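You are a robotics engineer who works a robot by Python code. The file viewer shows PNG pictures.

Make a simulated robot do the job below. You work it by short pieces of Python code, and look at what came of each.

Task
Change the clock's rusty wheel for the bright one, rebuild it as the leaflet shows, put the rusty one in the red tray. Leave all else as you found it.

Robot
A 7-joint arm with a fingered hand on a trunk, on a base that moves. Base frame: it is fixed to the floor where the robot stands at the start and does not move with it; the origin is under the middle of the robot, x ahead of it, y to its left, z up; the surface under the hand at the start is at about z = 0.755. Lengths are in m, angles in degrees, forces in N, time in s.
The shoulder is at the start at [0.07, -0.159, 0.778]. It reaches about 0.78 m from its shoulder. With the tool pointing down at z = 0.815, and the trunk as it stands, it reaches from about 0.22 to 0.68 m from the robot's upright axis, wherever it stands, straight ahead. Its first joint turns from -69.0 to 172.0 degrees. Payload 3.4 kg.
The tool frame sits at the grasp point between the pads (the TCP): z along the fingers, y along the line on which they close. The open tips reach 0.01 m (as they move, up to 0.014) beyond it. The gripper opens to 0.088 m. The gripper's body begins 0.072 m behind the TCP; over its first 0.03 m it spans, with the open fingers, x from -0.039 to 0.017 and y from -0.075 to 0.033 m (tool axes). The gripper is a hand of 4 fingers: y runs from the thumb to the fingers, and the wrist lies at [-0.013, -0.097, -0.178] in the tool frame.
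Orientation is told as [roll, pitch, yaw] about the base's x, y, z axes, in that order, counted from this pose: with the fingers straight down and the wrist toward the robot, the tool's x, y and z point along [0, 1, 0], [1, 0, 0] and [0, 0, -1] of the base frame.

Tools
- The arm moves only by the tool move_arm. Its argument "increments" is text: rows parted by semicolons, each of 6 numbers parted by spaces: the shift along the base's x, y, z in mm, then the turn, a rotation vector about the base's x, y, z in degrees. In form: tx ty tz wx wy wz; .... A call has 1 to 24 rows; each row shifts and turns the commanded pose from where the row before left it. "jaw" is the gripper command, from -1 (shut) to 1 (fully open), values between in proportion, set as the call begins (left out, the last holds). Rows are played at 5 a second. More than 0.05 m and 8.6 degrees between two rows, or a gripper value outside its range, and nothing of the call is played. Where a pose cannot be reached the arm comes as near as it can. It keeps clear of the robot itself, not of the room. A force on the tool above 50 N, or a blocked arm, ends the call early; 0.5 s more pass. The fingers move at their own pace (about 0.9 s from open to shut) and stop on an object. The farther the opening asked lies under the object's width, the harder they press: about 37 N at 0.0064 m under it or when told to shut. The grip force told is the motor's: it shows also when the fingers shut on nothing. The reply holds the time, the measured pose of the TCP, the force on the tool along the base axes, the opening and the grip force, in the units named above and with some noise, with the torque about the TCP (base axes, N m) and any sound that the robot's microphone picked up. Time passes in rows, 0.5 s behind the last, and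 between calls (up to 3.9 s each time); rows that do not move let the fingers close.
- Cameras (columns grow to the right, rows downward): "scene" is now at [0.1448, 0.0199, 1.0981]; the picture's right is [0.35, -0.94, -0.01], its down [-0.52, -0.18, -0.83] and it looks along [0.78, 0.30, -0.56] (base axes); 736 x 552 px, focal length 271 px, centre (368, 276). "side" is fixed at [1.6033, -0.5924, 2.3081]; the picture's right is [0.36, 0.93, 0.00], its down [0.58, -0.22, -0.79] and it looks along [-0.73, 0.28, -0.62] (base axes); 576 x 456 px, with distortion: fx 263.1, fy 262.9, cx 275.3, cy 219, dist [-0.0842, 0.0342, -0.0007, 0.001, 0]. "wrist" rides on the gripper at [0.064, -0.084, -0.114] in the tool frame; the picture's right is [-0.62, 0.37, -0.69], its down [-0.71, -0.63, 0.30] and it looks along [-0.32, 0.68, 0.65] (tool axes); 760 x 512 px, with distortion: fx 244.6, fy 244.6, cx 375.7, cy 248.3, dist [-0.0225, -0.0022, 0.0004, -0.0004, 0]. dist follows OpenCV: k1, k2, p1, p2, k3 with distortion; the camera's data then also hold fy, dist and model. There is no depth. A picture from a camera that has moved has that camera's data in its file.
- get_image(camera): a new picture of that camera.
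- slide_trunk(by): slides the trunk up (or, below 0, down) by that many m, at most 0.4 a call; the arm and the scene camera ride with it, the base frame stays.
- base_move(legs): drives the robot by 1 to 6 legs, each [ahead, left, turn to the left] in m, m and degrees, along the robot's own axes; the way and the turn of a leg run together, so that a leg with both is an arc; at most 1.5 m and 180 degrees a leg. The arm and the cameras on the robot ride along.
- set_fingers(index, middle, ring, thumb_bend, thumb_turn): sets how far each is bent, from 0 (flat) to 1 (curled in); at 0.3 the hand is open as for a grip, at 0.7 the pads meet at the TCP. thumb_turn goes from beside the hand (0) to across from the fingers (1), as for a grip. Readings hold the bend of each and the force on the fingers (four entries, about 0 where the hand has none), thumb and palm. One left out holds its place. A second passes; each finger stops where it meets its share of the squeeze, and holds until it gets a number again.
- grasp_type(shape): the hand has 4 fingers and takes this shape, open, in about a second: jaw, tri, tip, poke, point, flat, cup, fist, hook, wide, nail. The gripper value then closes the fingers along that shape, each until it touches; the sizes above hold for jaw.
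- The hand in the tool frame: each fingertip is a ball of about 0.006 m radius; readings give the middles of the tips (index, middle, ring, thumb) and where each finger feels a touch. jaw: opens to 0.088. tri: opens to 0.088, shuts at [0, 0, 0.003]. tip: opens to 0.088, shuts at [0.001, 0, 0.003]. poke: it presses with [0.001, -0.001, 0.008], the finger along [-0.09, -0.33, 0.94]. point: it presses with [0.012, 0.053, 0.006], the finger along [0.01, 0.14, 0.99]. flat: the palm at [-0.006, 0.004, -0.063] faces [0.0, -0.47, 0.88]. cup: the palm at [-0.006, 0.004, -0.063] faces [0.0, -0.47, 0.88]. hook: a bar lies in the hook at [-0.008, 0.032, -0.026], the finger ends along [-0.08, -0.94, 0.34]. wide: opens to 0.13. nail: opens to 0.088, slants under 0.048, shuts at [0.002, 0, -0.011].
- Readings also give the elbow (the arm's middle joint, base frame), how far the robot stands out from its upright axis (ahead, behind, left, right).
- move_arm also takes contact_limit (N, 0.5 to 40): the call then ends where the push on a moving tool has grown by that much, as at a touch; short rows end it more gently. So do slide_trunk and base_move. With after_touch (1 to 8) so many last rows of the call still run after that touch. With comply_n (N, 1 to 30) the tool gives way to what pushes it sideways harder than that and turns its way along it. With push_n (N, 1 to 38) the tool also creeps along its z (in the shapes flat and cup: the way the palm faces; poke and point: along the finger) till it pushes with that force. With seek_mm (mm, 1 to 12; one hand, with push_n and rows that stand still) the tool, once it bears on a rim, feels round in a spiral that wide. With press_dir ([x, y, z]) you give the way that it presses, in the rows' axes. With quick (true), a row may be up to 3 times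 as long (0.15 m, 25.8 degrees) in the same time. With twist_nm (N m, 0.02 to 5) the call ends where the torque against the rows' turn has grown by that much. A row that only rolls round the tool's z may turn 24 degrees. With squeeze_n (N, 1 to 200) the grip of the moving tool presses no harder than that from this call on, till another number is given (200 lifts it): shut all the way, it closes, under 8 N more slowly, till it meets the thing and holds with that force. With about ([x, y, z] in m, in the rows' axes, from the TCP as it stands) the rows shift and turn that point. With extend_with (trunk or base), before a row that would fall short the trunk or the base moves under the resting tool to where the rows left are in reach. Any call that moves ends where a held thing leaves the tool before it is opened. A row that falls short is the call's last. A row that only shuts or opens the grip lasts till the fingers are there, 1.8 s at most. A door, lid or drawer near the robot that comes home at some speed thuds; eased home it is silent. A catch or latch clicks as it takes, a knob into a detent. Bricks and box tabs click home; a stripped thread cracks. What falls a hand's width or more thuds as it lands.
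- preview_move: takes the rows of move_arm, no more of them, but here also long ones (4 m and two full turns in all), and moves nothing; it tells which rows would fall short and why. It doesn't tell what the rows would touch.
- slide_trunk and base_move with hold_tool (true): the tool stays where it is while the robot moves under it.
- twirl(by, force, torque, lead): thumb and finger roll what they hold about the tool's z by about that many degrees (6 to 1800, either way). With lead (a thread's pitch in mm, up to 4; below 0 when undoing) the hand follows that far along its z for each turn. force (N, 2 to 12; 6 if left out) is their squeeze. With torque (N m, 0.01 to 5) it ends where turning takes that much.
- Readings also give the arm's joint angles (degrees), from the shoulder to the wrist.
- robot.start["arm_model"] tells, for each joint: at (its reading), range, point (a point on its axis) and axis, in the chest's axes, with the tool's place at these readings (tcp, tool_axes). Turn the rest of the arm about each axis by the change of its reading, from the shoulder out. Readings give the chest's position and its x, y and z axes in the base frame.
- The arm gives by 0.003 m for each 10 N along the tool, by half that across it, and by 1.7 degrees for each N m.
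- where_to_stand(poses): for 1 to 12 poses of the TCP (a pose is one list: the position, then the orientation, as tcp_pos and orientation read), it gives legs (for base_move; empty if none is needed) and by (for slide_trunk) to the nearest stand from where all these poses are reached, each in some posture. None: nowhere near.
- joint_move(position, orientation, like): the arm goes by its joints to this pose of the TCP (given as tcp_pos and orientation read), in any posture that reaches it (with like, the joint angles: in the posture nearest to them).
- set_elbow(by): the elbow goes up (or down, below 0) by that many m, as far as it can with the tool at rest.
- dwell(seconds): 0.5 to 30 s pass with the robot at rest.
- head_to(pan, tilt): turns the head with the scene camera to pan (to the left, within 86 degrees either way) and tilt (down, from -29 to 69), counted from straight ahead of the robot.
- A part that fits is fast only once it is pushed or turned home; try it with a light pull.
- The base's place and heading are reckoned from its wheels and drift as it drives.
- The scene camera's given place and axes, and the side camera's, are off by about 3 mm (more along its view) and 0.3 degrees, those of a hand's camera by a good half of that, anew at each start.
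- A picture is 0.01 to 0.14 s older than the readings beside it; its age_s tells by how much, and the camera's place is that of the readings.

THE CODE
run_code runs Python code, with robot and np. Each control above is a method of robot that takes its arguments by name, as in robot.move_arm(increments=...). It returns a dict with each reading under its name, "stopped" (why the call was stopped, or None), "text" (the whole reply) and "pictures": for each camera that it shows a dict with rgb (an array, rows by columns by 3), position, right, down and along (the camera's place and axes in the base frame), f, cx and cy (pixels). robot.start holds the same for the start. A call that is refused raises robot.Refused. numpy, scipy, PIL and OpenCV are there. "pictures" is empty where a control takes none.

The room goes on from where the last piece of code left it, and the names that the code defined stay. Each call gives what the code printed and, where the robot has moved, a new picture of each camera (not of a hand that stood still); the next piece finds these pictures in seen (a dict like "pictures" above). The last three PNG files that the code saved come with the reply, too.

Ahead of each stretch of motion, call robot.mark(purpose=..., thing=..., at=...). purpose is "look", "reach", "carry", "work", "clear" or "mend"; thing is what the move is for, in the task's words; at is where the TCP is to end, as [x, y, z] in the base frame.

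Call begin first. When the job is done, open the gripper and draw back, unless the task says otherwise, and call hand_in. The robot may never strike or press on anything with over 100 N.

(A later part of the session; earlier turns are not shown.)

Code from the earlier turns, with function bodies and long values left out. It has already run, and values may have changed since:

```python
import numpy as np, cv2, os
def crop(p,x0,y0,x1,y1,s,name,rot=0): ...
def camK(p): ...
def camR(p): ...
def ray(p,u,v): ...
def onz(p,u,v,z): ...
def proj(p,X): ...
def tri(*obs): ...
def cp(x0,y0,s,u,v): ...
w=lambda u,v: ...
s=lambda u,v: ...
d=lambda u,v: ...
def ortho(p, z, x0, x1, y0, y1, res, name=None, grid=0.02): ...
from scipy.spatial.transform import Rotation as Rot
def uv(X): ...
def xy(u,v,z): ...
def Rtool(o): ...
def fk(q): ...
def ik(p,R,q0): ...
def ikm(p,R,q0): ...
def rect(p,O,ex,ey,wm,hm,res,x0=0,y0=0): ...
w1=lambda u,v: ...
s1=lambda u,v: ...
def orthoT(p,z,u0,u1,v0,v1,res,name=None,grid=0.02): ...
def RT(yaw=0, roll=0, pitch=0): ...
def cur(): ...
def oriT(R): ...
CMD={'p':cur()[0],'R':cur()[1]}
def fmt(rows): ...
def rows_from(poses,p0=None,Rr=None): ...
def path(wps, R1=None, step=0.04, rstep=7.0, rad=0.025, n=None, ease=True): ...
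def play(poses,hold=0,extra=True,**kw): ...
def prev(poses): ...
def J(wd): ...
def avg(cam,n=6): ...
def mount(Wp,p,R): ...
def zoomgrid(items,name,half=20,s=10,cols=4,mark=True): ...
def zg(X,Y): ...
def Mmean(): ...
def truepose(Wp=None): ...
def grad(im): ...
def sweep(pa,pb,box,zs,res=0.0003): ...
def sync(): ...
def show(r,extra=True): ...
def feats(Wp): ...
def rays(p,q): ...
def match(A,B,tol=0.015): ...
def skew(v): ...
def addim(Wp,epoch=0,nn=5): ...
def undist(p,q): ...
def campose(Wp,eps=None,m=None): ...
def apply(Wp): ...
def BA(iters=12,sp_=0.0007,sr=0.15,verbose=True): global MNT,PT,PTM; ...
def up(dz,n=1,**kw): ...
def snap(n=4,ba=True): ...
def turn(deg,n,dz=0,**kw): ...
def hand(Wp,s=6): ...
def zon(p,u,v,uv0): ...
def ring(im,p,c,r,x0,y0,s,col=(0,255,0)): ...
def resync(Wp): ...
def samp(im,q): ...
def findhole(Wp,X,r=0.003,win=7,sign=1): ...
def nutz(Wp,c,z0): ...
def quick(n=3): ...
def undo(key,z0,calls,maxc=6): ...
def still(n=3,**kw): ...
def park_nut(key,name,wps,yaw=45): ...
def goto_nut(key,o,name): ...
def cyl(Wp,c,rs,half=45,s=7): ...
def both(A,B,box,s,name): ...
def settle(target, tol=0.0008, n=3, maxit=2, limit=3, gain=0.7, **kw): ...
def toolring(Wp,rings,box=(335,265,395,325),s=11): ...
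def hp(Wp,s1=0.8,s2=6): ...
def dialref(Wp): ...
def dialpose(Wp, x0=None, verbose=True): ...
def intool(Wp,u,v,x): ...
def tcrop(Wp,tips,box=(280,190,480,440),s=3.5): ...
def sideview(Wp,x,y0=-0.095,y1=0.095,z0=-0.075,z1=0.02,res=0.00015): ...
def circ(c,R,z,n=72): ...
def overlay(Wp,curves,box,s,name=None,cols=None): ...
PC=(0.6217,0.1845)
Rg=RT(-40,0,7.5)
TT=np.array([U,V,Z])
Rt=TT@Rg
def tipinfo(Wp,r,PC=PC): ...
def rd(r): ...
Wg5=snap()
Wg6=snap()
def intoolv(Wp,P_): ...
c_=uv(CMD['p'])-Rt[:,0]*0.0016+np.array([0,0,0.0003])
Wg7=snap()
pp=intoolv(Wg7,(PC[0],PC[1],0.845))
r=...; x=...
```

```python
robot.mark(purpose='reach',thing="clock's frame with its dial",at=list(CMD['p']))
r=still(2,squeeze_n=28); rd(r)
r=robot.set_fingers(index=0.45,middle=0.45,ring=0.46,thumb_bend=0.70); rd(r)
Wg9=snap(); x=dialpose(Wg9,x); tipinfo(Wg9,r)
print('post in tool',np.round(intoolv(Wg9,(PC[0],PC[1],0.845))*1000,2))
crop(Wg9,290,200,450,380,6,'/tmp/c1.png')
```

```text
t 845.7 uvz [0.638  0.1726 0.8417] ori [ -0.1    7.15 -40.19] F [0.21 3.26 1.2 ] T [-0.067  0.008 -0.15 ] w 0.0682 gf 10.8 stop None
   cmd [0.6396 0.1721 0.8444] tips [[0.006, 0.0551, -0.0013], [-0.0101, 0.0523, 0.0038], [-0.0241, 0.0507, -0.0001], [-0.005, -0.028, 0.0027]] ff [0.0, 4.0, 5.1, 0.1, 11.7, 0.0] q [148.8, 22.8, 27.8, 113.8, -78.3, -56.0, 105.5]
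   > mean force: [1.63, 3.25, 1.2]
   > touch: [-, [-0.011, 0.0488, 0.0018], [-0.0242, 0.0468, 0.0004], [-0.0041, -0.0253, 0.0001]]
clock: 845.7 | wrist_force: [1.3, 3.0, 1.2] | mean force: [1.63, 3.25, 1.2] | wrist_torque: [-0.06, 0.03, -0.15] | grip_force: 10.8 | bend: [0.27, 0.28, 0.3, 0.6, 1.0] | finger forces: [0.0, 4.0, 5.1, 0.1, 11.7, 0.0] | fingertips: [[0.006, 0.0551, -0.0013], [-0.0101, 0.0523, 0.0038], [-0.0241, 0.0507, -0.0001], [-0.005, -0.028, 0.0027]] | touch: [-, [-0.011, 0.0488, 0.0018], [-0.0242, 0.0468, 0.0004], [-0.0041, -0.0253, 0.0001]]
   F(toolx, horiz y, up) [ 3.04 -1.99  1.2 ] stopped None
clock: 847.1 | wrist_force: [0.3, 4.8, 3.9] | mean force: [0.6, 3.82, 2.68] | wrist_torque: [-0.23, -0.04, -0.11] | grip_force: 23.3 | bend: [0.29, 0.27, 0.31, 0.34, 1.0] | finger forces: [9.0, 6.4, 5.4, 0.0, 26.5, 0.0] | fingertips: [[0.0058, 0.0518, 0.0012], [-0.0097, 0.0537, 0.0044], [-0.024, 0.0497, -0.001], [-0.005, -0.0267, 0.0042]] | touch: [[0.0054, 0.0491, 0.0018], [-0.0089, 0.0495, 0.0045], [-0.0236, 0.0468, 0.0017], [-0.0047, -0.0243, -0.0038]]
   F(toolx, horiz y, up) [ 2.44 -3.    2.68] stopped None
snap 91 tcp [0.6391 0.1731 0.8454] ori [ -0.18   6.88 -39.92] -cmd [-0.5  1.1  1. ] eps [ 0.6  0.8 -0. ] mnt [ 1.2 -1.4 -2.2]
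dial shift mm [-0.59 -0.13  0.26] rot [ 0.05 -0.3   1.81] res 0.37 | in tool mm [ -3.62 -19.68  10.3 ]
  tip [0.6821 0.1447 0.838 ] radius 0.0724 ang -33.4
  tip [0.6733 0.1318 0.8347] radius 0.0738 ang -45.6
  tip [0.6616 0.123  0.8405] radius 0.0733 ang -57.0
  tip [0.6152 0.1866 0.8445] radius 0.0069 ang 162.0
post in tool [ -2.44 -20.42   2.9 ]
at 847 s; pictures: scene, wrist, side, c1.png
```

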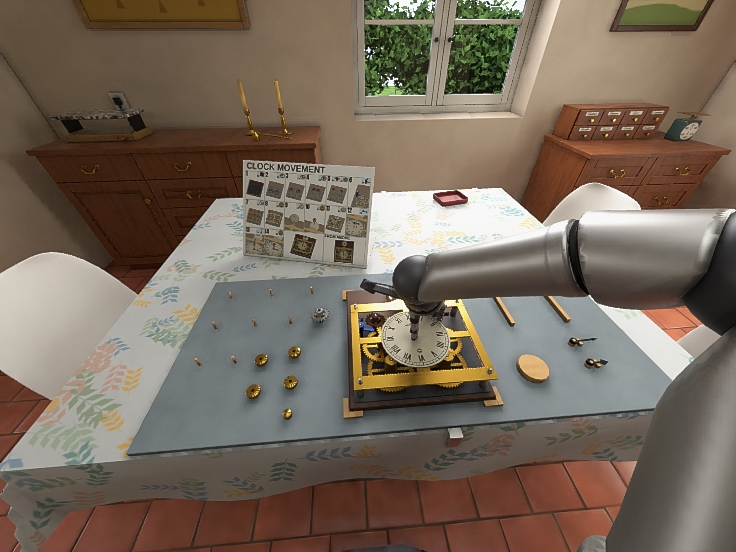

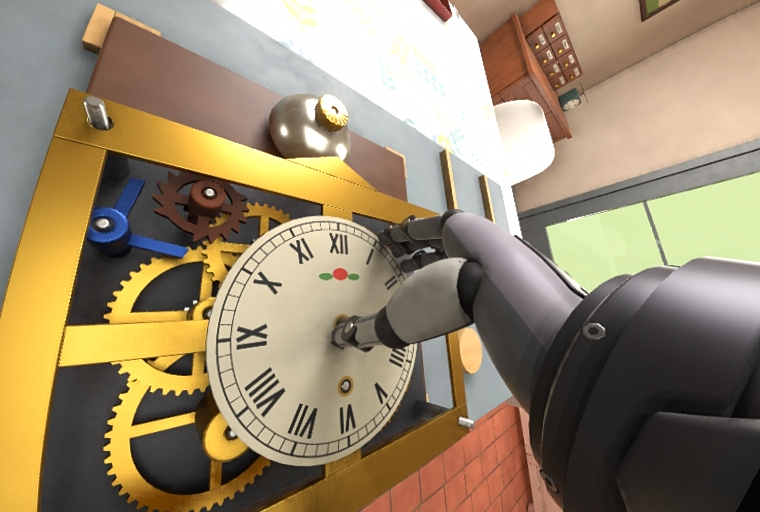

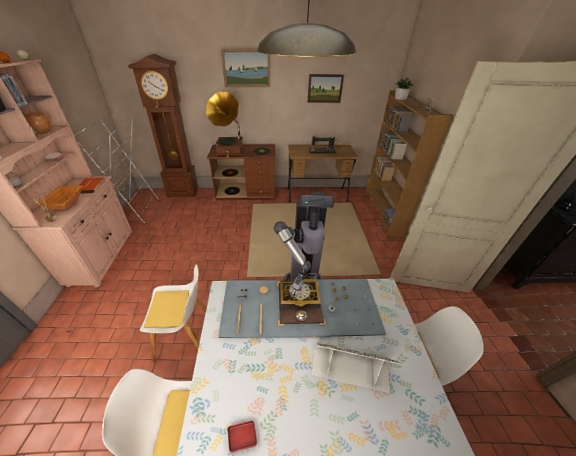

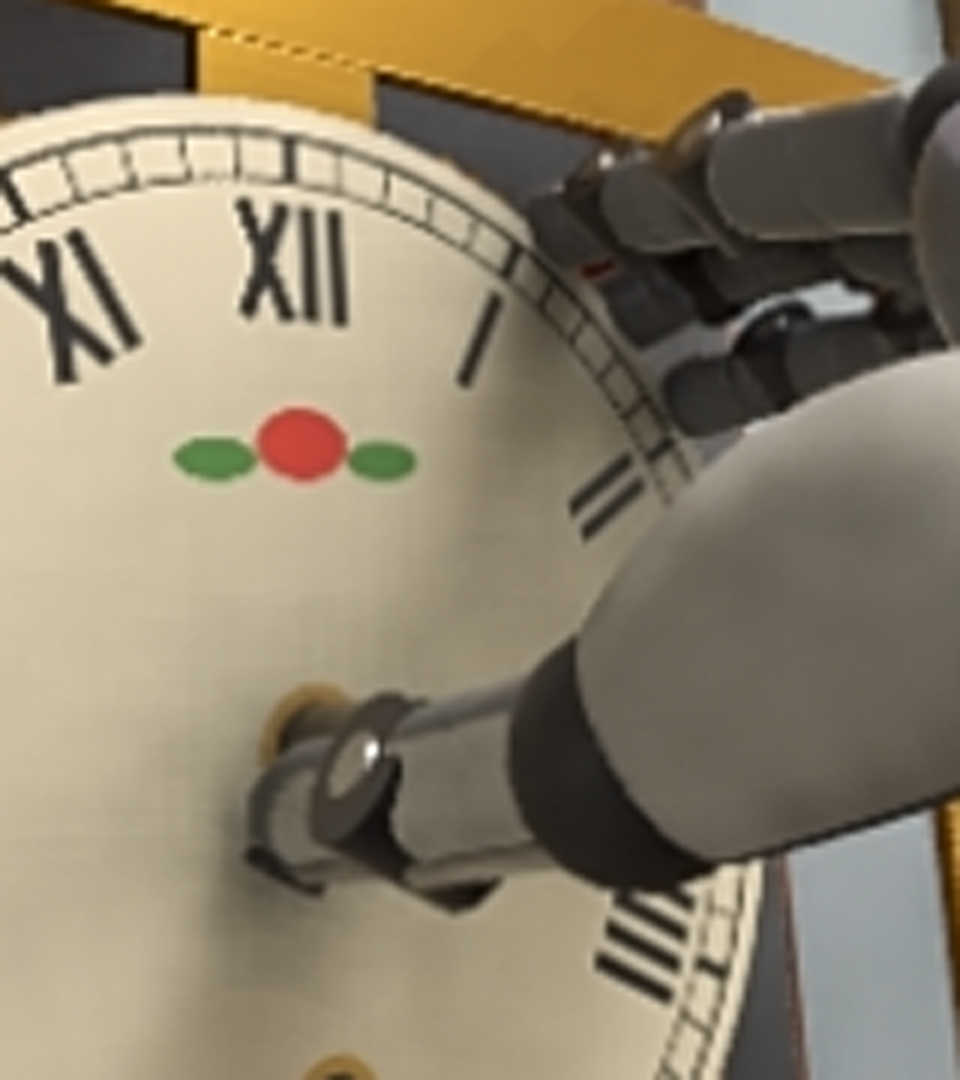

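```python
robot.mark(purpose='mend',thing="clock's frame with its dial",at=list(xy(0.6425,0.1665,0.843)))
PC=(0.6213,0.1832)
Rg=RT(-40,0,8.5); Rt=TT@Rg
pt=np.array([-0.0003,-0.0268,0.003])
GT=np.array([PC[0],PC[1],0])-Rt@pt; GT[2]=0.8432
print(np.round(GT,4))
for t_ in [[0.005,0.046,0.0036],[-0.009,0.0455,0.004],[-0.023,0.043,0.0024],[0.0005,-0.035,0.003]]:
    w_=GT+Rt@np.array(t_); print(np.round(w_,4),'radius',round(np.hypot(w_[0]-PC[0],w_[1]-PC[1]),4))
r=robot.set_fingers(index=0.24,middle=0.24,ring=0.26,thumb_bend=0.42); rd(r)
r=play(path([(GT[0]-0.0002,GT[1]+0.0008,GT[2]+0.0005)],Rg,n=3),hold=1,extra=False,squeeze_n=3); rd(r)
r=still(3,jaw=1.0); rd(r)
Wg10=snap(); x=dialpose(Wg10,x); tipinfo(Wg10,r,PC)
print('post in tool',np.round(intoolv(Wg10,(PC[0],PC[1],0.845))*1000,2))
overlay(Wg10,[circ(PC,0.004,0.8373),circ(PC,0.004,0.859),circ(PC,0.003,0.861)],(310,310,370,355),18,'/tmp/c1.png');
```

```text
[0.6421 0.1661 0.8432]
[0.6798 0.141  0.8328] radius 0.0721
[0.6704 0.1307 0.8325] radius 0.0719
[0.6597 0.1214 0.8345] radius 0.0728
[0.6156 0.189  0.8454] radius 0.0081
clock: 848.6 | wrist_force: [-0.6, -0.1, 0.0] | mean force: [-0.15, 1.5, 0.58] | wrist_torque: [0.02, 0.01, 0.02] | grip_force: 0.1 | bend: [0.25, 0.24, 0.26, 0.55, 0.96] | finger forces: [0.0, 0.0, 0.0, 0.1, 0.0, 0.0] | fingertips: [[0.0055, 0.0574, -0.0012], [-0.0102, 0.0589, 0.0009], [-0.0247, 0.0549, -0.0017], [0.0055, -0.0291, 0.0028]]
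   F(toolx, horiz y, up) [ 0.62 -1.37  0.58] stopped None
t 850.0 uvz [0.6415 0.1674 0.842 ] ori [ -0.29   8.49 -39.98] F [0.01 0.85 0.9 ] T [0.021 0.029 0.   ] w 0.0708 gf 0.2 stop None
   > touch: [-, -, -, [0.0009, -0.0307, -0.0122]]
clock: 850.0 | wrist_force: [0.3, 0.8, 0.9] | wrist_torque: [0.03, 0.02, 0.0] | grip_force: 0.2 | bend: [0.24, 0.24, 0.26, 0.55, 0.94] | finger forces: [0.0, 0.1, 0.1, 0.1, 1.3, 0.0] | fingertips: [[0.006, 0.0563, -0.0009], [-0.0095, 0.0593, 0.0012], [-0.0247, 0.0549, -0.0017], [0.0078, -0.0304, 0.0028]] | touch: [-, -, -, [0.0009, -0.0307, -0.0122]]
   F(toolx, horiz y, up) [ 0.66 -0.54  0.9 ] stopped None
t 850.8 uvz [0.6414 0.1666 0.8433] ori [ -0.33   8.55 -39.92] F [-0.11 -0.57  0.8 ] T [ 0.035 -0.009  0.05 ] w 0.0836 gf 0.0 stop None
   cmd [0.6419 0.1669 0.8437] tips [[0.0051, 0.0485, 0.0018], [-0.0084, 0.0501, 0.0027], [-0.023, 0.05, 0.0003], [-0.0002, -0.0509, 0.0013]] ff [0.1, 0.0, 0.0, 0.0, 0.1, 0.0] q [148.3, 24.1, 27.4, 112.6, -77.4, -56.0, 102.7]
   > mean force: [0.35, -0.34, 0.0]
clock: 850.8 | wrist_force: [-0.3, -0.5, 0.8] | mean force: [0.35, -0.34, 0.0] | wrist_torque: [0.03, -0.02, 0.05] | grip_force: 0.0 | bend: [0.31, 0.3, 0.3, 0.14, 0.98] | finger forces: [0.1, 0.0, 0.0, 0.0, 0.1, 0.0] | fingertips: [[0.0051, 0.0485, 0.0018], [-0.0084, 0.0501, 0.0027], [-0.023, 0.05, 0.0003], [-0.0002, -0.0509, 0.0013]]
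   F(toolx, horiz y, up) [0.13 0.47 0.  ] stopped None
snap 92 tcp [0.6424 0.1666 0.8429] ori [ -0.25   8.53 -39.87] -cmd [ 0.4 -0.3 -0.8] eps [ 0.9 -0.  -0.5] mnt [ 1.3 -1.4 -2.2]
dial shift mm [-0.51 -0.22  0.28] rot [ 0.14 -0.15  1.64] res 0.39 | in tool mm [ -0.67 -26.3    9.32]
  tip [0.6822 0.1399 0.8339] radius 0.0747 ang -35.4
  tip [0.6747 0.1286 0.8328] radius 0.0764 ang -45.6
  tip [0.6655 0.1172 0.8353] radius 0.0794 ang -56.1
  tip [0.6035 0.1988 0.8492] radius 0.0237 ang 138.8
post in tool [ -0.73 -26.84   1.9 ]
at 851 s; pictures: scene, wrist, side, c1.png
```

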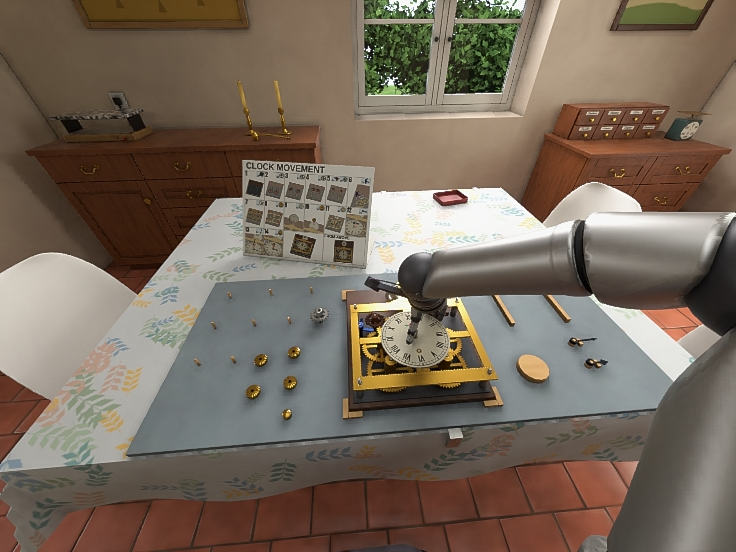

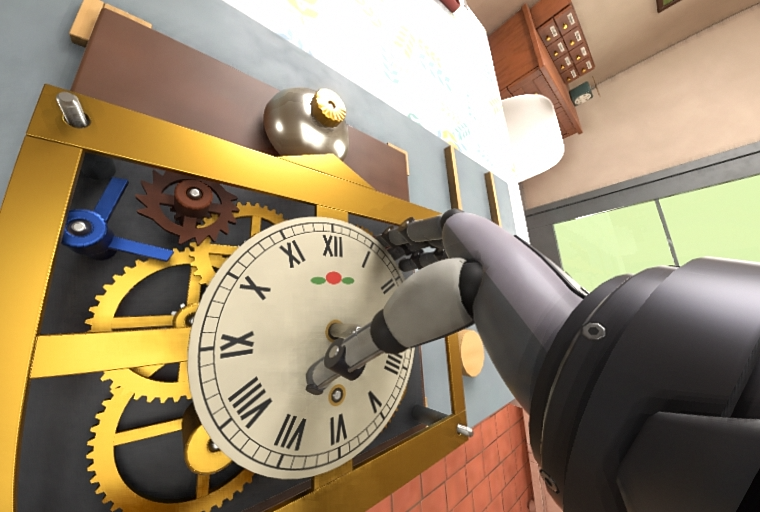

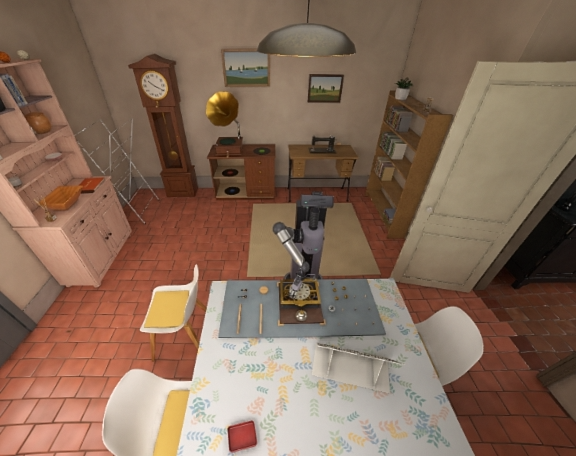

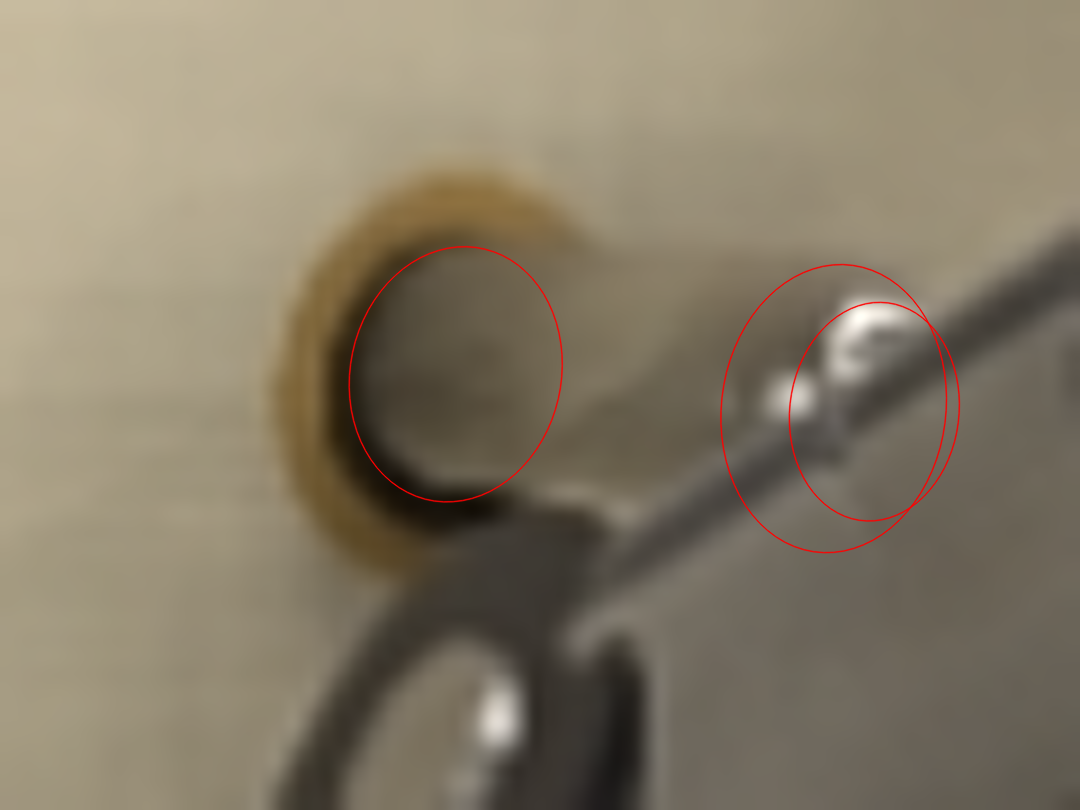

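```python
PC=(0.6217,0.1832)
robot.mark(purpose='reach',thing="clock's frame with its dial",at=list(CMD['p']))
r=still(3,jaw=-1.0,squeeze_n=10,extra=False); rd(r)
Wg11=snap(); x=dialpose(Wg11,x); tipinfo(Wg11,r,PC)
tx=r['fingertips'][3][0]
if abs(tx-0.0003)<0.002:
    r=still(4,jaw=-1.0,squeeze_n=28,extra=False); rd(r)
    Wg12=snap(); x=dialpose(Wg12,x); tipinfo(Wg12,r,PC)
    crop(Wg12,290,200,450,380,6,'/tmp/c1.png')
```

```text
t 856.5 uvz [0.6422 0.1662 0.8433] ori [ -0.29   8.44 -39.91] F [ 2.49 -2.19  0.2 ] T [-0.003 -0.022 -0.01 ] w 0.0664 gf 9.6 stop None
   > mean force: [1.57, -2.65, -0.05]
   > touch: [[0.0049, 0.0426, 0.0005], [-0.0095, 0.0422, 0.0015], [-0.0223, 0.0392, 0.0008], [0.0002, -0.0316, 0.0021]]
clock: 856.5 | wrist_force: [1.6, -2.9, 0.2] | mean force: [1.57, -2.65, -0.05] | wrist_torque: [-0.01, -0.02, -0.01] | grip_force: 9.6 | bend: [0.34, 0.34, 0.37, 0.46, 0.99] | finger forces: [7.1, 2.8, 2.1, 0.1, 8.3, 0.1] | fingertips: [[0.0054, 0.0453, 0.0028], [-0.009, 0.0467, 0.0033], [-0.0226, 0.0424, -0.0003], [0.0005, -0.0349, 0.0034]] | touch: [[0.0049, 0.0426, 0.0005], [-0.0095, 0.0422, 0.0015], [-0.0223, 0.0392, 0.0008], [0.0002, -0.0316, 0.0021]]
   F(toolx, horiz y, up) [ 0.02  3.08 -0.05] stopped None
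snap 93 tcp [0.6431 0.1661 0.8426] ori [ -0.18   8.42 -39.87] -cmd [ 1.2 -0.8 -1.1] eps [ 0.9 -0.1 -0.7] mnt [ 1.3 -1.4 -2.2]
dial shift mm [-0.61 -0.12  0.13] rot [ 0.11 -0.21  1.5 ] res 0.42 | in tool mm [ -0.83 -27.32   9.25]
  tip [0.6807 0.1418 0.8332] radius 0.072 ang -35.1
  tip [0.6724 0.1299 0.8325] radius 0.0736 ang -46.4
  tip [0.6609 0.1219 0.8367] radius 0.0728 ang -57.4
  tip [0.6166 0.189  0.8443] radius 0.0077 ang 131.7
t 860.8 uvz [0.6492 0.1608 0.8411] ori [  0.06   8.31 -40.09] F [ 19.72 -13.73   0.3 ] T [0.116 0.063 0.11 ] w 0.0337 gf 28.1 stop None
   > mean force: [8.8, -11.48, -0.7]
   > touch: [[0.0051, 0.0303, -0.0008], [-0.0079, 0.0316, 0.002], [-0.0219, 0.0285, -0.0005], [0.0071, 0.0111, -0.0007]]
clock: 860.8 | wrist_force: [13.9, -19.6, 0.3] | mean force: [8.8, -11.48, -0.7] | wrist_torque: [0.13, 0.02, 0.11] | grip_force: 28.1 | bend: [0.46, 0.47, 0.47, 0.88, 1.0] | finger forces: [18.4, 6.8, 2.9, 0.0, 5.1, 0.0] | fingertips: [[0.0049, 0.0316, 0.0026], [-0.0093, 0.0312, 0.0024], [-0.0231, 0.0312, 0.0016], [0.0029, 0.0097, -0.0091]] | touch: [[0.0051, 0.0303, -0.0008], [-0.0079, 0.0316, 0.002], [-0.0219, 0.0285, -0.0005], [0.0071, 0.0111, -0.0007]]
   F(toolx, horiz y, up) [ 1.83 14.35 -0.7 ] stopped None
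snap 94 tcp [0.6503 0.1603 0.8413] ori [  0.08   8.3  -40.11] -cmd [ 8.4 -6.6 -2.4] eps [ 1.1 -0.5  0.2] mnt [ 1.2 -1.3 -2.2]
dial shift mm [-1.07  1.64  1.55] rot [-0.99 -1.09  1.26] res 0.41 | in tool mm [ -0.1  -38.37   8.03]
  tip [0.6771 0.1442 0.8341] radius 0.0678 ang -35.2
  tip [0.6677 0.1335 0.8344] radius 0.0677 ang -47.2
  tip [0.6589 0.1229 0.8351] radius 0.0708 ang -58.4
  tip [0.6605 0.1555 0.8489] radius 0.0477 ang -35.5
at 861 s; pictures: scene, wrist, side, c1.png
```

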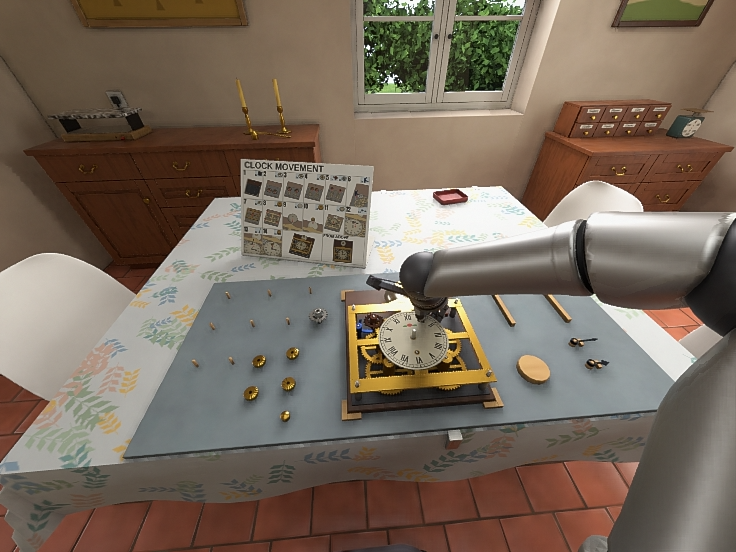

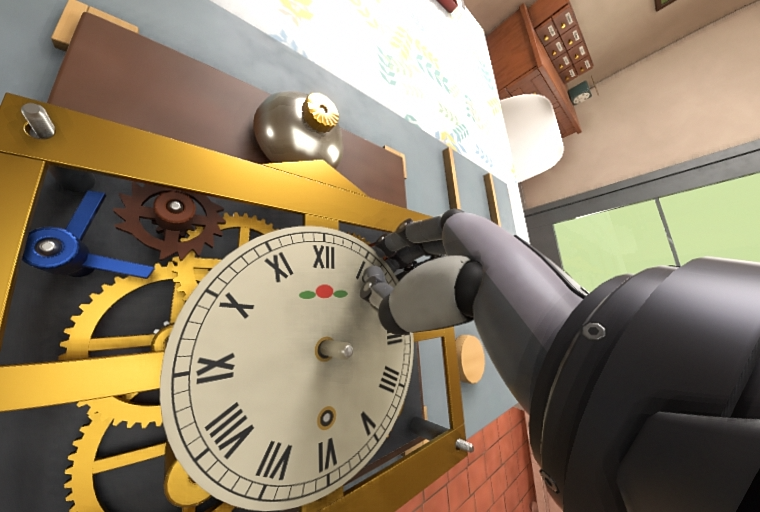

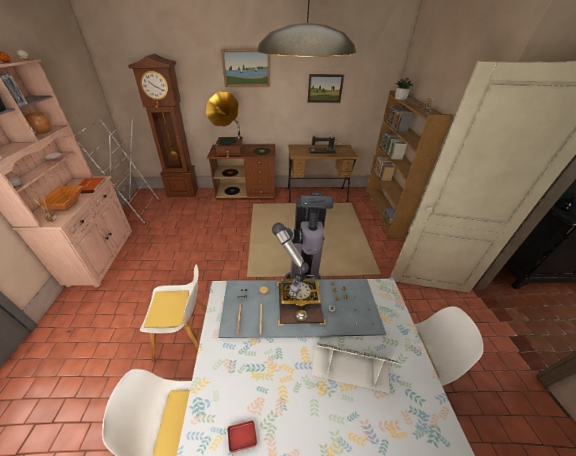

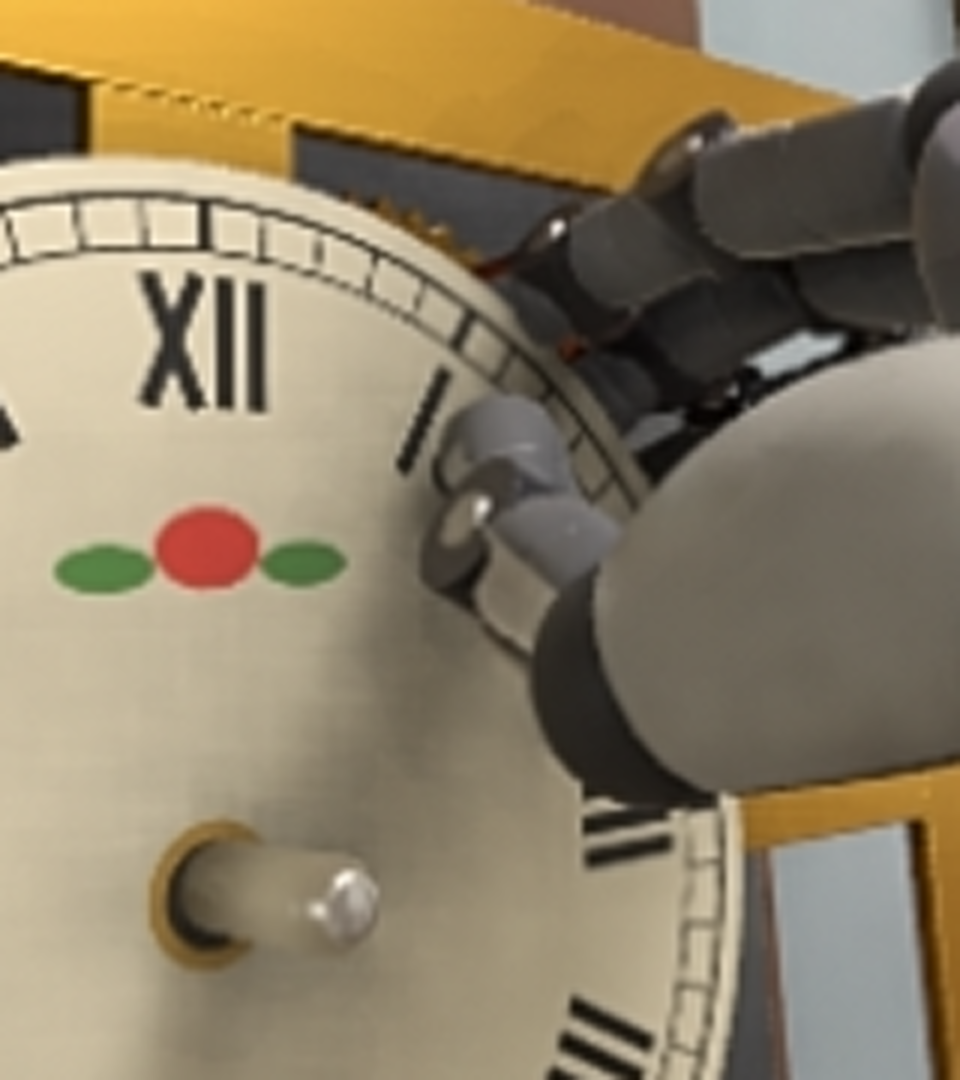

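```python
robot.mark(purpose='mend',thing="clock's frame with its dial",at=list(CMD['p']))
r=robot.set_fingers(index=0.26,middle=0.26,ring=0.28,thumb_bend=0.74); rd(r)
Wg13=snap(); x=dialpose(Wg13,np.array([0,0.001,0,0,0,1.3])); tipinfo(Wg13,r,PC)
```

```text
clock: 862.3 | wrist_force: [-0.5, 0.2, -0.1] | mean force: [6.83, -9.73, 1.99] | wrist_torque: [-0.02, -0.01, 0.0] | grip_force: 0.1 | bend: [0.26, 0.27, 0.28, 0.36, 0.99] | finger forces: [0.0, 0.0, 0.0, 0.0, 0.0, 0.0] | fingertips: [[0.0058, 0.0542, 0.0009], [-0.0097, 0.0546, 0.0026], [-0.0238, 0.0514, 0.0], [-0.0078, -0.0457, 0.0002]]
   F(toolx, horiz y, up) [ 1.01 11.85  1.99] stopped None
snap 95 tcp [0.6426 0.1671 0.8426] ori [ -0.03   8.44 -39.92] -cmd [ 0.7  0.2 -1.1] eps [1.4 0.4 1.1] mnt [ 1.6 -1.2 -2.5]
dial shift mm [-0.22  1.48  0.49] rot [ 0.13 -0.09  1.19] res 0.44 | in tool mm [  0.2  -27.12   8.91]
  tip [0.6874 0.1372 0.8338] radius 0.0802 ang -35.0
  tip [0.6775 0.1252 0.8321] radius 0.0805 ang -46.1
  tip [0.6664 0.1162 0.8351] radius 0.0805 ang -56.3
  tip [0.6029 0.1901 0.8491] radius 0.02 ang 159.8
at 862 s; pictures: scene, wrist, side
```

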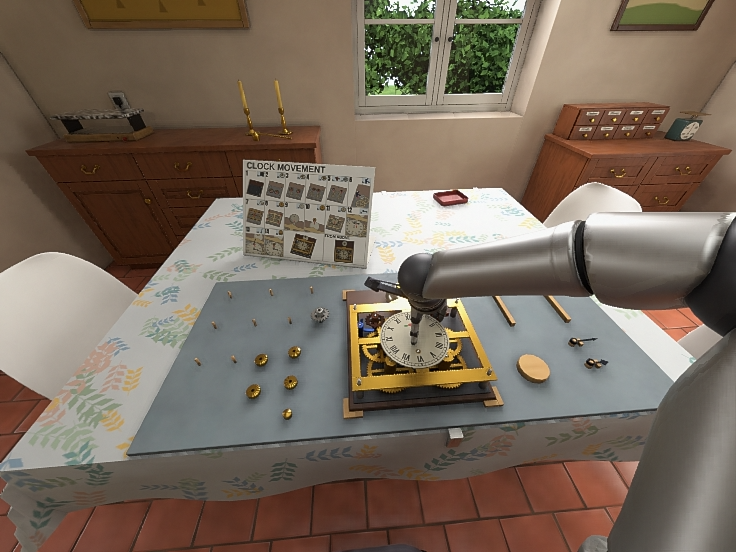

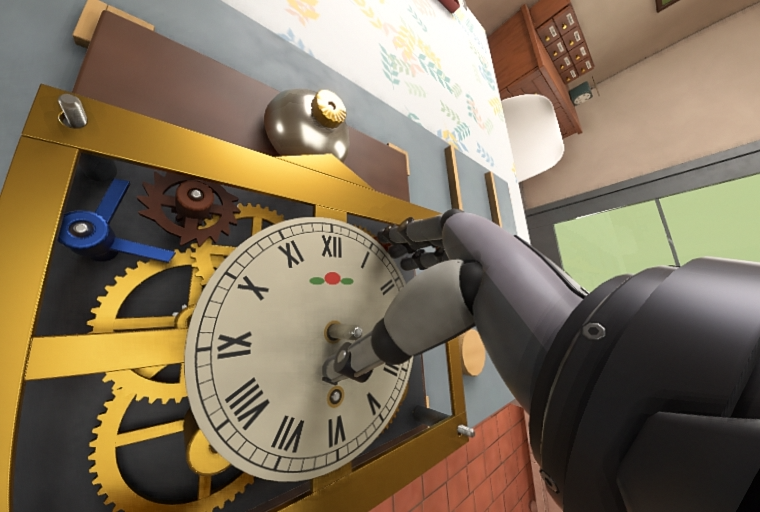

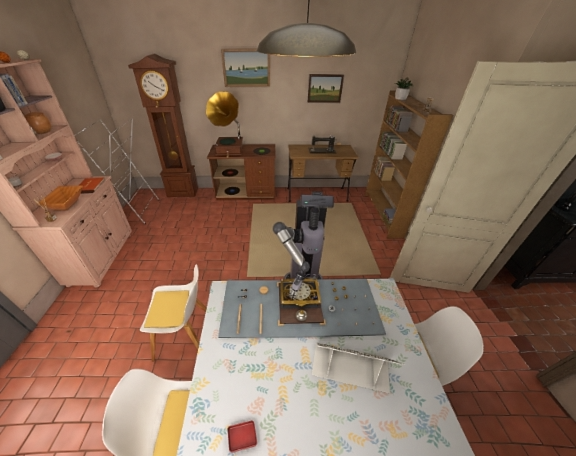

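```python
PIV=np.array([0.7132,0.0665,0.8306])
def rotv(v_): return Rot.from_rotvec(np.radians(v_)).as_matrix()
GA,GB=0.106,0.0805   # rise per m toward -u and +v at unit lift (19 mm at the two neighbour studs)
def frameT(k,th):
    """frame tipped by k (1 = neighbours up 19 mm) about the far-right pillar and swung by th degrees; table coordinates: X -> R@X+t"""
    g=np.array([-GA,GB,0])*k; a=np.linalg.norm(g)
    if abs(k)>1e-9:
        d=g/a*np.sign(k); ax=np.cross(d,[0,0,1]); R1=rotv(ax*np.degrees(np.arcsin(a))*np.sign(k))
        pv=PIV-d*0.006*np.sign(k)
    else: R1=np.eye(3); pv=PIV
    t1=pv-R1@pv
    R2=rotv([0,0,th]); t2=PIV-R2@PIV
    return R2@R1, R2@t1+t2
G0=np.array([0.533,0.2835,0.8325])
def handat(k,th,G=None,R0_=None):
    G=G0 if G is None else G; R0_=RT(0) if R0_ is None else R0_
    R_,t_=frameT(k,th); p_=R_@G+t_
    return xy(*p_), TT.T@R_@TT@R0_
for k_,th_ in [(0,0),(1.1,0),(1.1,25),(0,25),(-0.07,25)]:
    p_,R_=handat(k_,th_); Rf,tf=frameT(k_,th_)
    print(k_,th_,np.round(uv(p_),4),np.round(oriT(R_),1),[np.round(Rf@np.array(s_+(0.8306,))+tf,4) for s_ in [(0.5339,0.066),(0.7117,0.3023),(0.5327,0.3022)]])
pre=[(xy(0.6420,0.1669,0.89),Rg),(xy(0.533,0.2835,0.87),RT(0)),handat(0,0),handat(1.1,0),handat(1.1,12),handat(1.1,25),handat(0,25)]
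prev(pre)
```

```text
0 0 [0.533  0.2835 0.8325] [0. 0. 0.] [array([0.5339, 0.066 , 0.8306]), array([0.7117, 0.3023, 0.8306]), array([0.5327, 0.3022, 0.8306])]
1.1 0 [0.5356 0.2815 0.8736] [5.1 6.7 0.3] [array([0.5352, 0.065 , 0.8523]), array([0.713 , 0.3013, 0.8525]), array([0.5352, 0.3003, 0.8734])]
1.1 25 [0.4614 0.1863 0.8736] [ 5.1  6.7 25.3] [array([ 0.5525, -0.0101,  0.8523]), array([0.6138, 0.2792, 0.8525]), array([0.4531, 0.2032, 0.8734])]
0 25 [0.4582 0.187  0.8325] [ 0.  0. 25.] [array([ 0.5509, -0.0097,  0.8306]), array([0.6122, 0.2796, 0.8306]), array([0.45  , 0.2038, 0.8306])]
-0.07 25 [0.4582 0.187  0.83  ] [-0.3 -0.4 25. ] [array([ 0.5509, -0.0097,  0.8293]), array([0.6122, 0.2796, 0.8293]), array([0.45  , 0.2038, 0.828 ])]
would fall short: row 5, 6, 7 (row 5: joint 4 at its end (1 is at the shoulder); short by 0.011 m and 2.0 degrees; the last pose is in reach with the trunk moved by -0.15 m; with extend_with the robot looks for a place from which the rows are in reach)
fingertips at the last pose, as now bent (base frame): [[0.548, 0.032, 0.831], [0.55, 0.016, 0.829], [0.548, 0.002, 0.832], [0.449, 0.009, 0.83]]
at 862 s; pictures: scene, wrist, side
```

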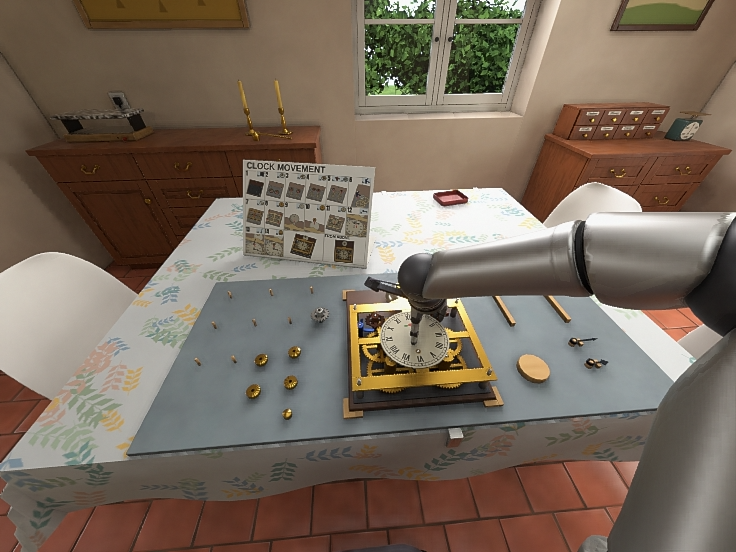

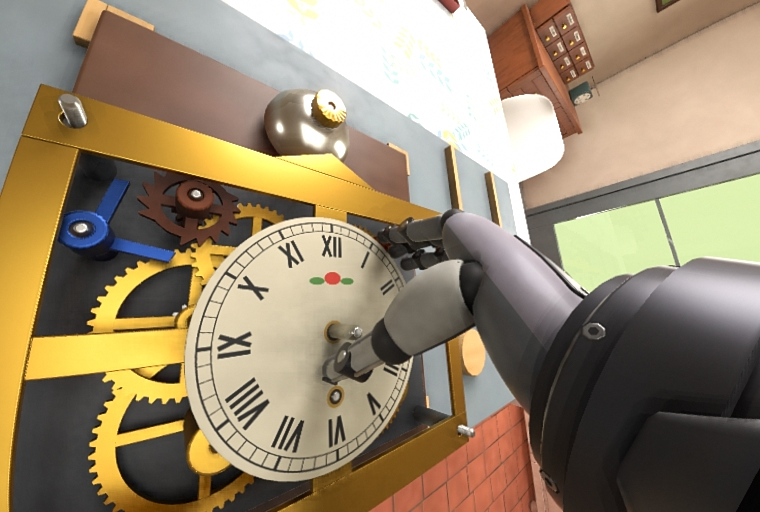

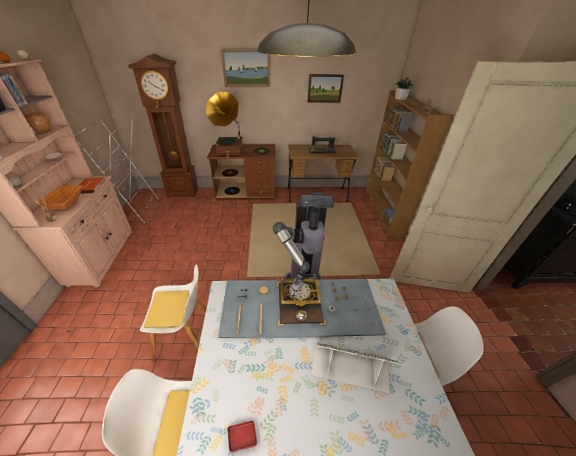

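```python
robot.mark(purpose='reach',thing="clock's frame (near bar)",at=list(xy(0.533,0.2835,0.8325)))
c_=uv(CMD['p'])
r=play(path([(c_[0],c_[1],0.886)],Rg,n=4),extra=False,squeeze_n=20)
ps=path([(0.60,0.215,0.90),(0.533,0.2835,0.885)],RT(0),rad=0.03)
r=play(ps,jaw=J(0.044))
r=robot.slide_trunk(by=-0.2,hold_tool=True); show(r)
print(r['text'][-600:])
prev([handat(0,0),handat(1.1,0),handat(1.1,12),handat(1.1,25),handat(0,25)])
Wn0=snap()
```

```text
t 863.6 uvz [0.6418 0.166  0.8846] ori [  0.03   8.27 -39.88] F [ 0.38  0.14 -0.6 ] T [-0.008  0.05  -0.01 ] w 0.0873 gf 0.0 stop None
t 865.9 uvz [0.5339 0.2823 0.8842] ori [-0.02  0.12 -0.06] F [ 0.26 -0.12  0.5 ] T [ 0.003 -0.009 -0.01 ] w 0.0434 gf 0.0 stop None
   cmd [0.533  0.2835 0.885 ] tips [[0.0051, 0.0291, 0.0035], [-0.0093, 0.0289, 0.0031], [-0.0226, 0.028, 0.0001], [-0.0004, -0.0292, 0.0018]] ff [0.1, 0.0, 0.0, 0.0, 0.0, 0.1] q [154.1, 31.3, 50.9, 137.8, -91.1, -57.5, 99.3]
t 869.4 uvz [0.533  0.2828 0.8841] ori [0.04 0.13 0.03] F [-0.16  0.15  0.1 ] T [-0.044  0.005  0.01 ] w 0.0435 gf 0.0 stop None
   cmd [0.533  0.2835 0.885 ] tips [[0.0051, 0.0291, 0.0035], [-0.0093, 0.0289, 0.0031], [-0.0226, 0.028, 0.0001], [-0.0004, -0.0292, 0.0018]] ff [0.0, 0.0, 0.0, 0.1, 0.0, 0.1] q [164.7, 33.8, 65.2, 109.7, -61.4, -79.2, 66.7]
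: 0.0
shape: jaw
bend: [0.5, 0.5, 0.5, 0.5, 1.0]
finger forces: [0.0, 0.0, 0.0, 0.1, 0.0, 0.1]
fingertips: [[0.0051, 0.0291, 0.0035], [-0.0093, 0.0289, 0.0031], [-0.0226, 0.028, 0.0001], [-0.0004, -0.0292, 0.0018]]
joint angles: [164.7, 33.8, 65.2, 109.7, -61.4, -79.2, 66.7]
elbow: [0.2909, -0.0859, 1.0116]
trunk travel left (down, up): [-0.401, 0.439]
robot x, y, heading: [0.246, 0.2356, -19.2]
stands out: [0.437, 0.235, 0.259, 0.363]
chest position: [0.2479, 0.236, 0.7783]
chest axes: [[0.9442, -0.3294, -0.0001], [0.3294, 0.9442, 0.0009], [-0.0002, -0.0009, 1.0]]
head pan, tilt: [-4.9, 40.0]
every row is in reach
fingertips at the last pose, as now bent (base frame): [[0.523, 0.028, 0.829], [0.524, 0.014, 0.829], [0.525, 0.0, 0.832], [0.467, 0.018, 0.83]]
snap 96 tcp [0.5331 0.2831 0.885 ] ori [-0.01  0.2  -0.04] -cmd [ 0.1 -0.4 -0. ] eps [0.  0.3 0.9] mnt [ 1.5 -1.  -2.3]
at 869 s; pictures: scene, wrist, side
```

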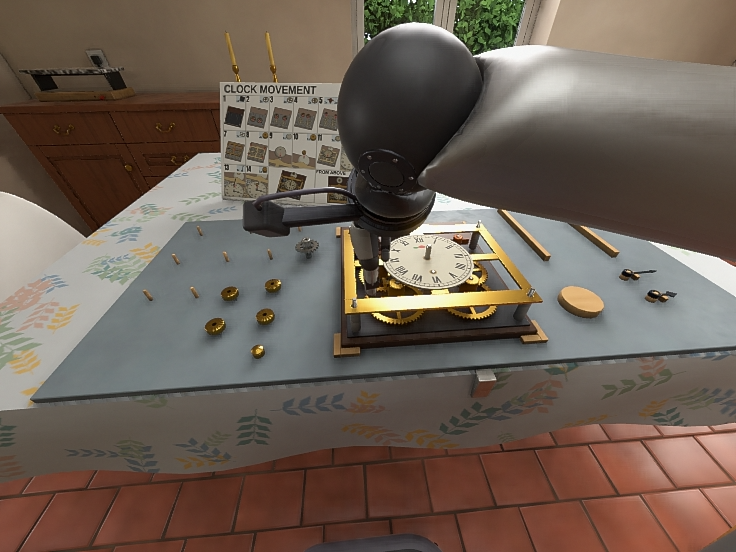

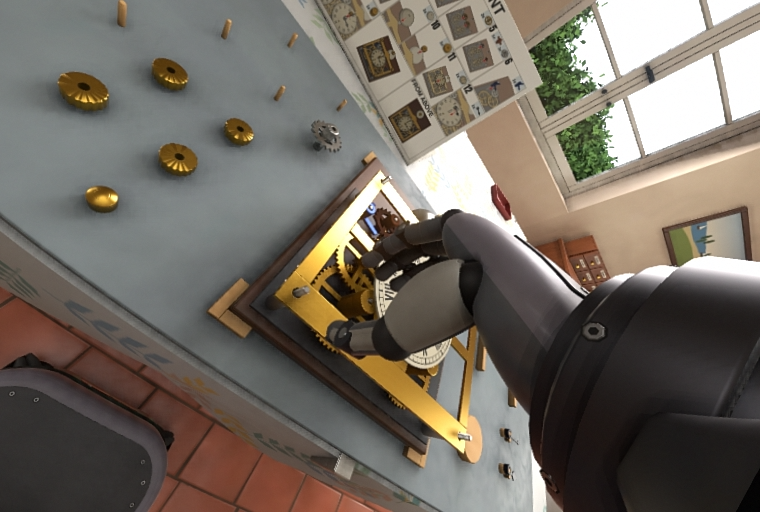

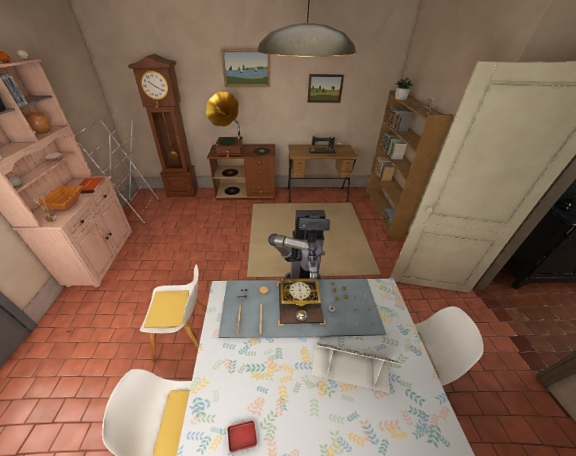

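```python
STUD={'FL':(0.7117,0.3023),'NL':(0.5327,0.3022),'NR':(0.5339,0.066),'FR':(0.7132,0.0665)}
FO=np.mean(list(STUD.values()),0); print(FO)
eu=(np.array(STUD['FL'])+STUD['FR']-np.array(STUD['NL'])-STUD['NR'])/2; ev=(np.array(STUD['FL'])+STUD['NL']-np.array(STUD['FR'])-STUD['NR'])/2
print(eu,ev,np.degrees(np.arctan2(eu[1],eu[0])),np.degrees(np.arctan2(-ev[0],ev[1])))
r=play(path([(0.5328,0.2835,0.8327)],RT(0),n=7),hold=1,contact_limit=4)
Wn1=snap(); tipinfo(Wn1,r)
crop(Wn1,230,220,420,420,5,'/tmp/c1.png')
```

```text
[0.6229 0.1843]
[0.1792 0.0003] [-0.0014  0.236 ] 0.09594595471433241 0.32774770626030736
t 872.0 uvz [0.5325 0.2834 0.8323] ori [ 0.03  0.15 -0.03] F [ 0.07 -0.19 -0.3 ] T [-0.006 -0.013  0.02 ] w 0.0435 gf 0.1 stop None
   cmd [0.5328 0.2835 0.8327] tips [[0.0051, 0.0291, 0.0035], [-0.0093, 0.0289, 0.0031], [-0.0226, 0.028, 0.0001], [-0.0004, -0.0292, 0.0018]] ff [0.0, 0.0, 0.1, 0.1, 0.0, 0.1] q [153.9, 38.8, 72.8, 119.3, -71.6, -80.8, 76.3]
snap 97 tcp [0.5323 0.2831 0.8339] ori [-0.03  0.16 -0.04] -cmd [-0.5 -0.4  1.2] eps [-0.2 -0.3  1.6] mnt [ 1.5 -1.  -2.3]
  tip [0.5614 0.2882 0.8303] radius 0.1199 ang 120.2
  tip [0.5612 0.2738 0.8307] radius 0.1079 ang 124.1
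  tip [0.5603 0.2605 0.8337] radius 0.0977 ang 129.0
  tip [0.5031 0.2827 0.8322] radius 0.154 ang 140.4
at 872 s; pictures: scene, wrist, side, c1.png
```

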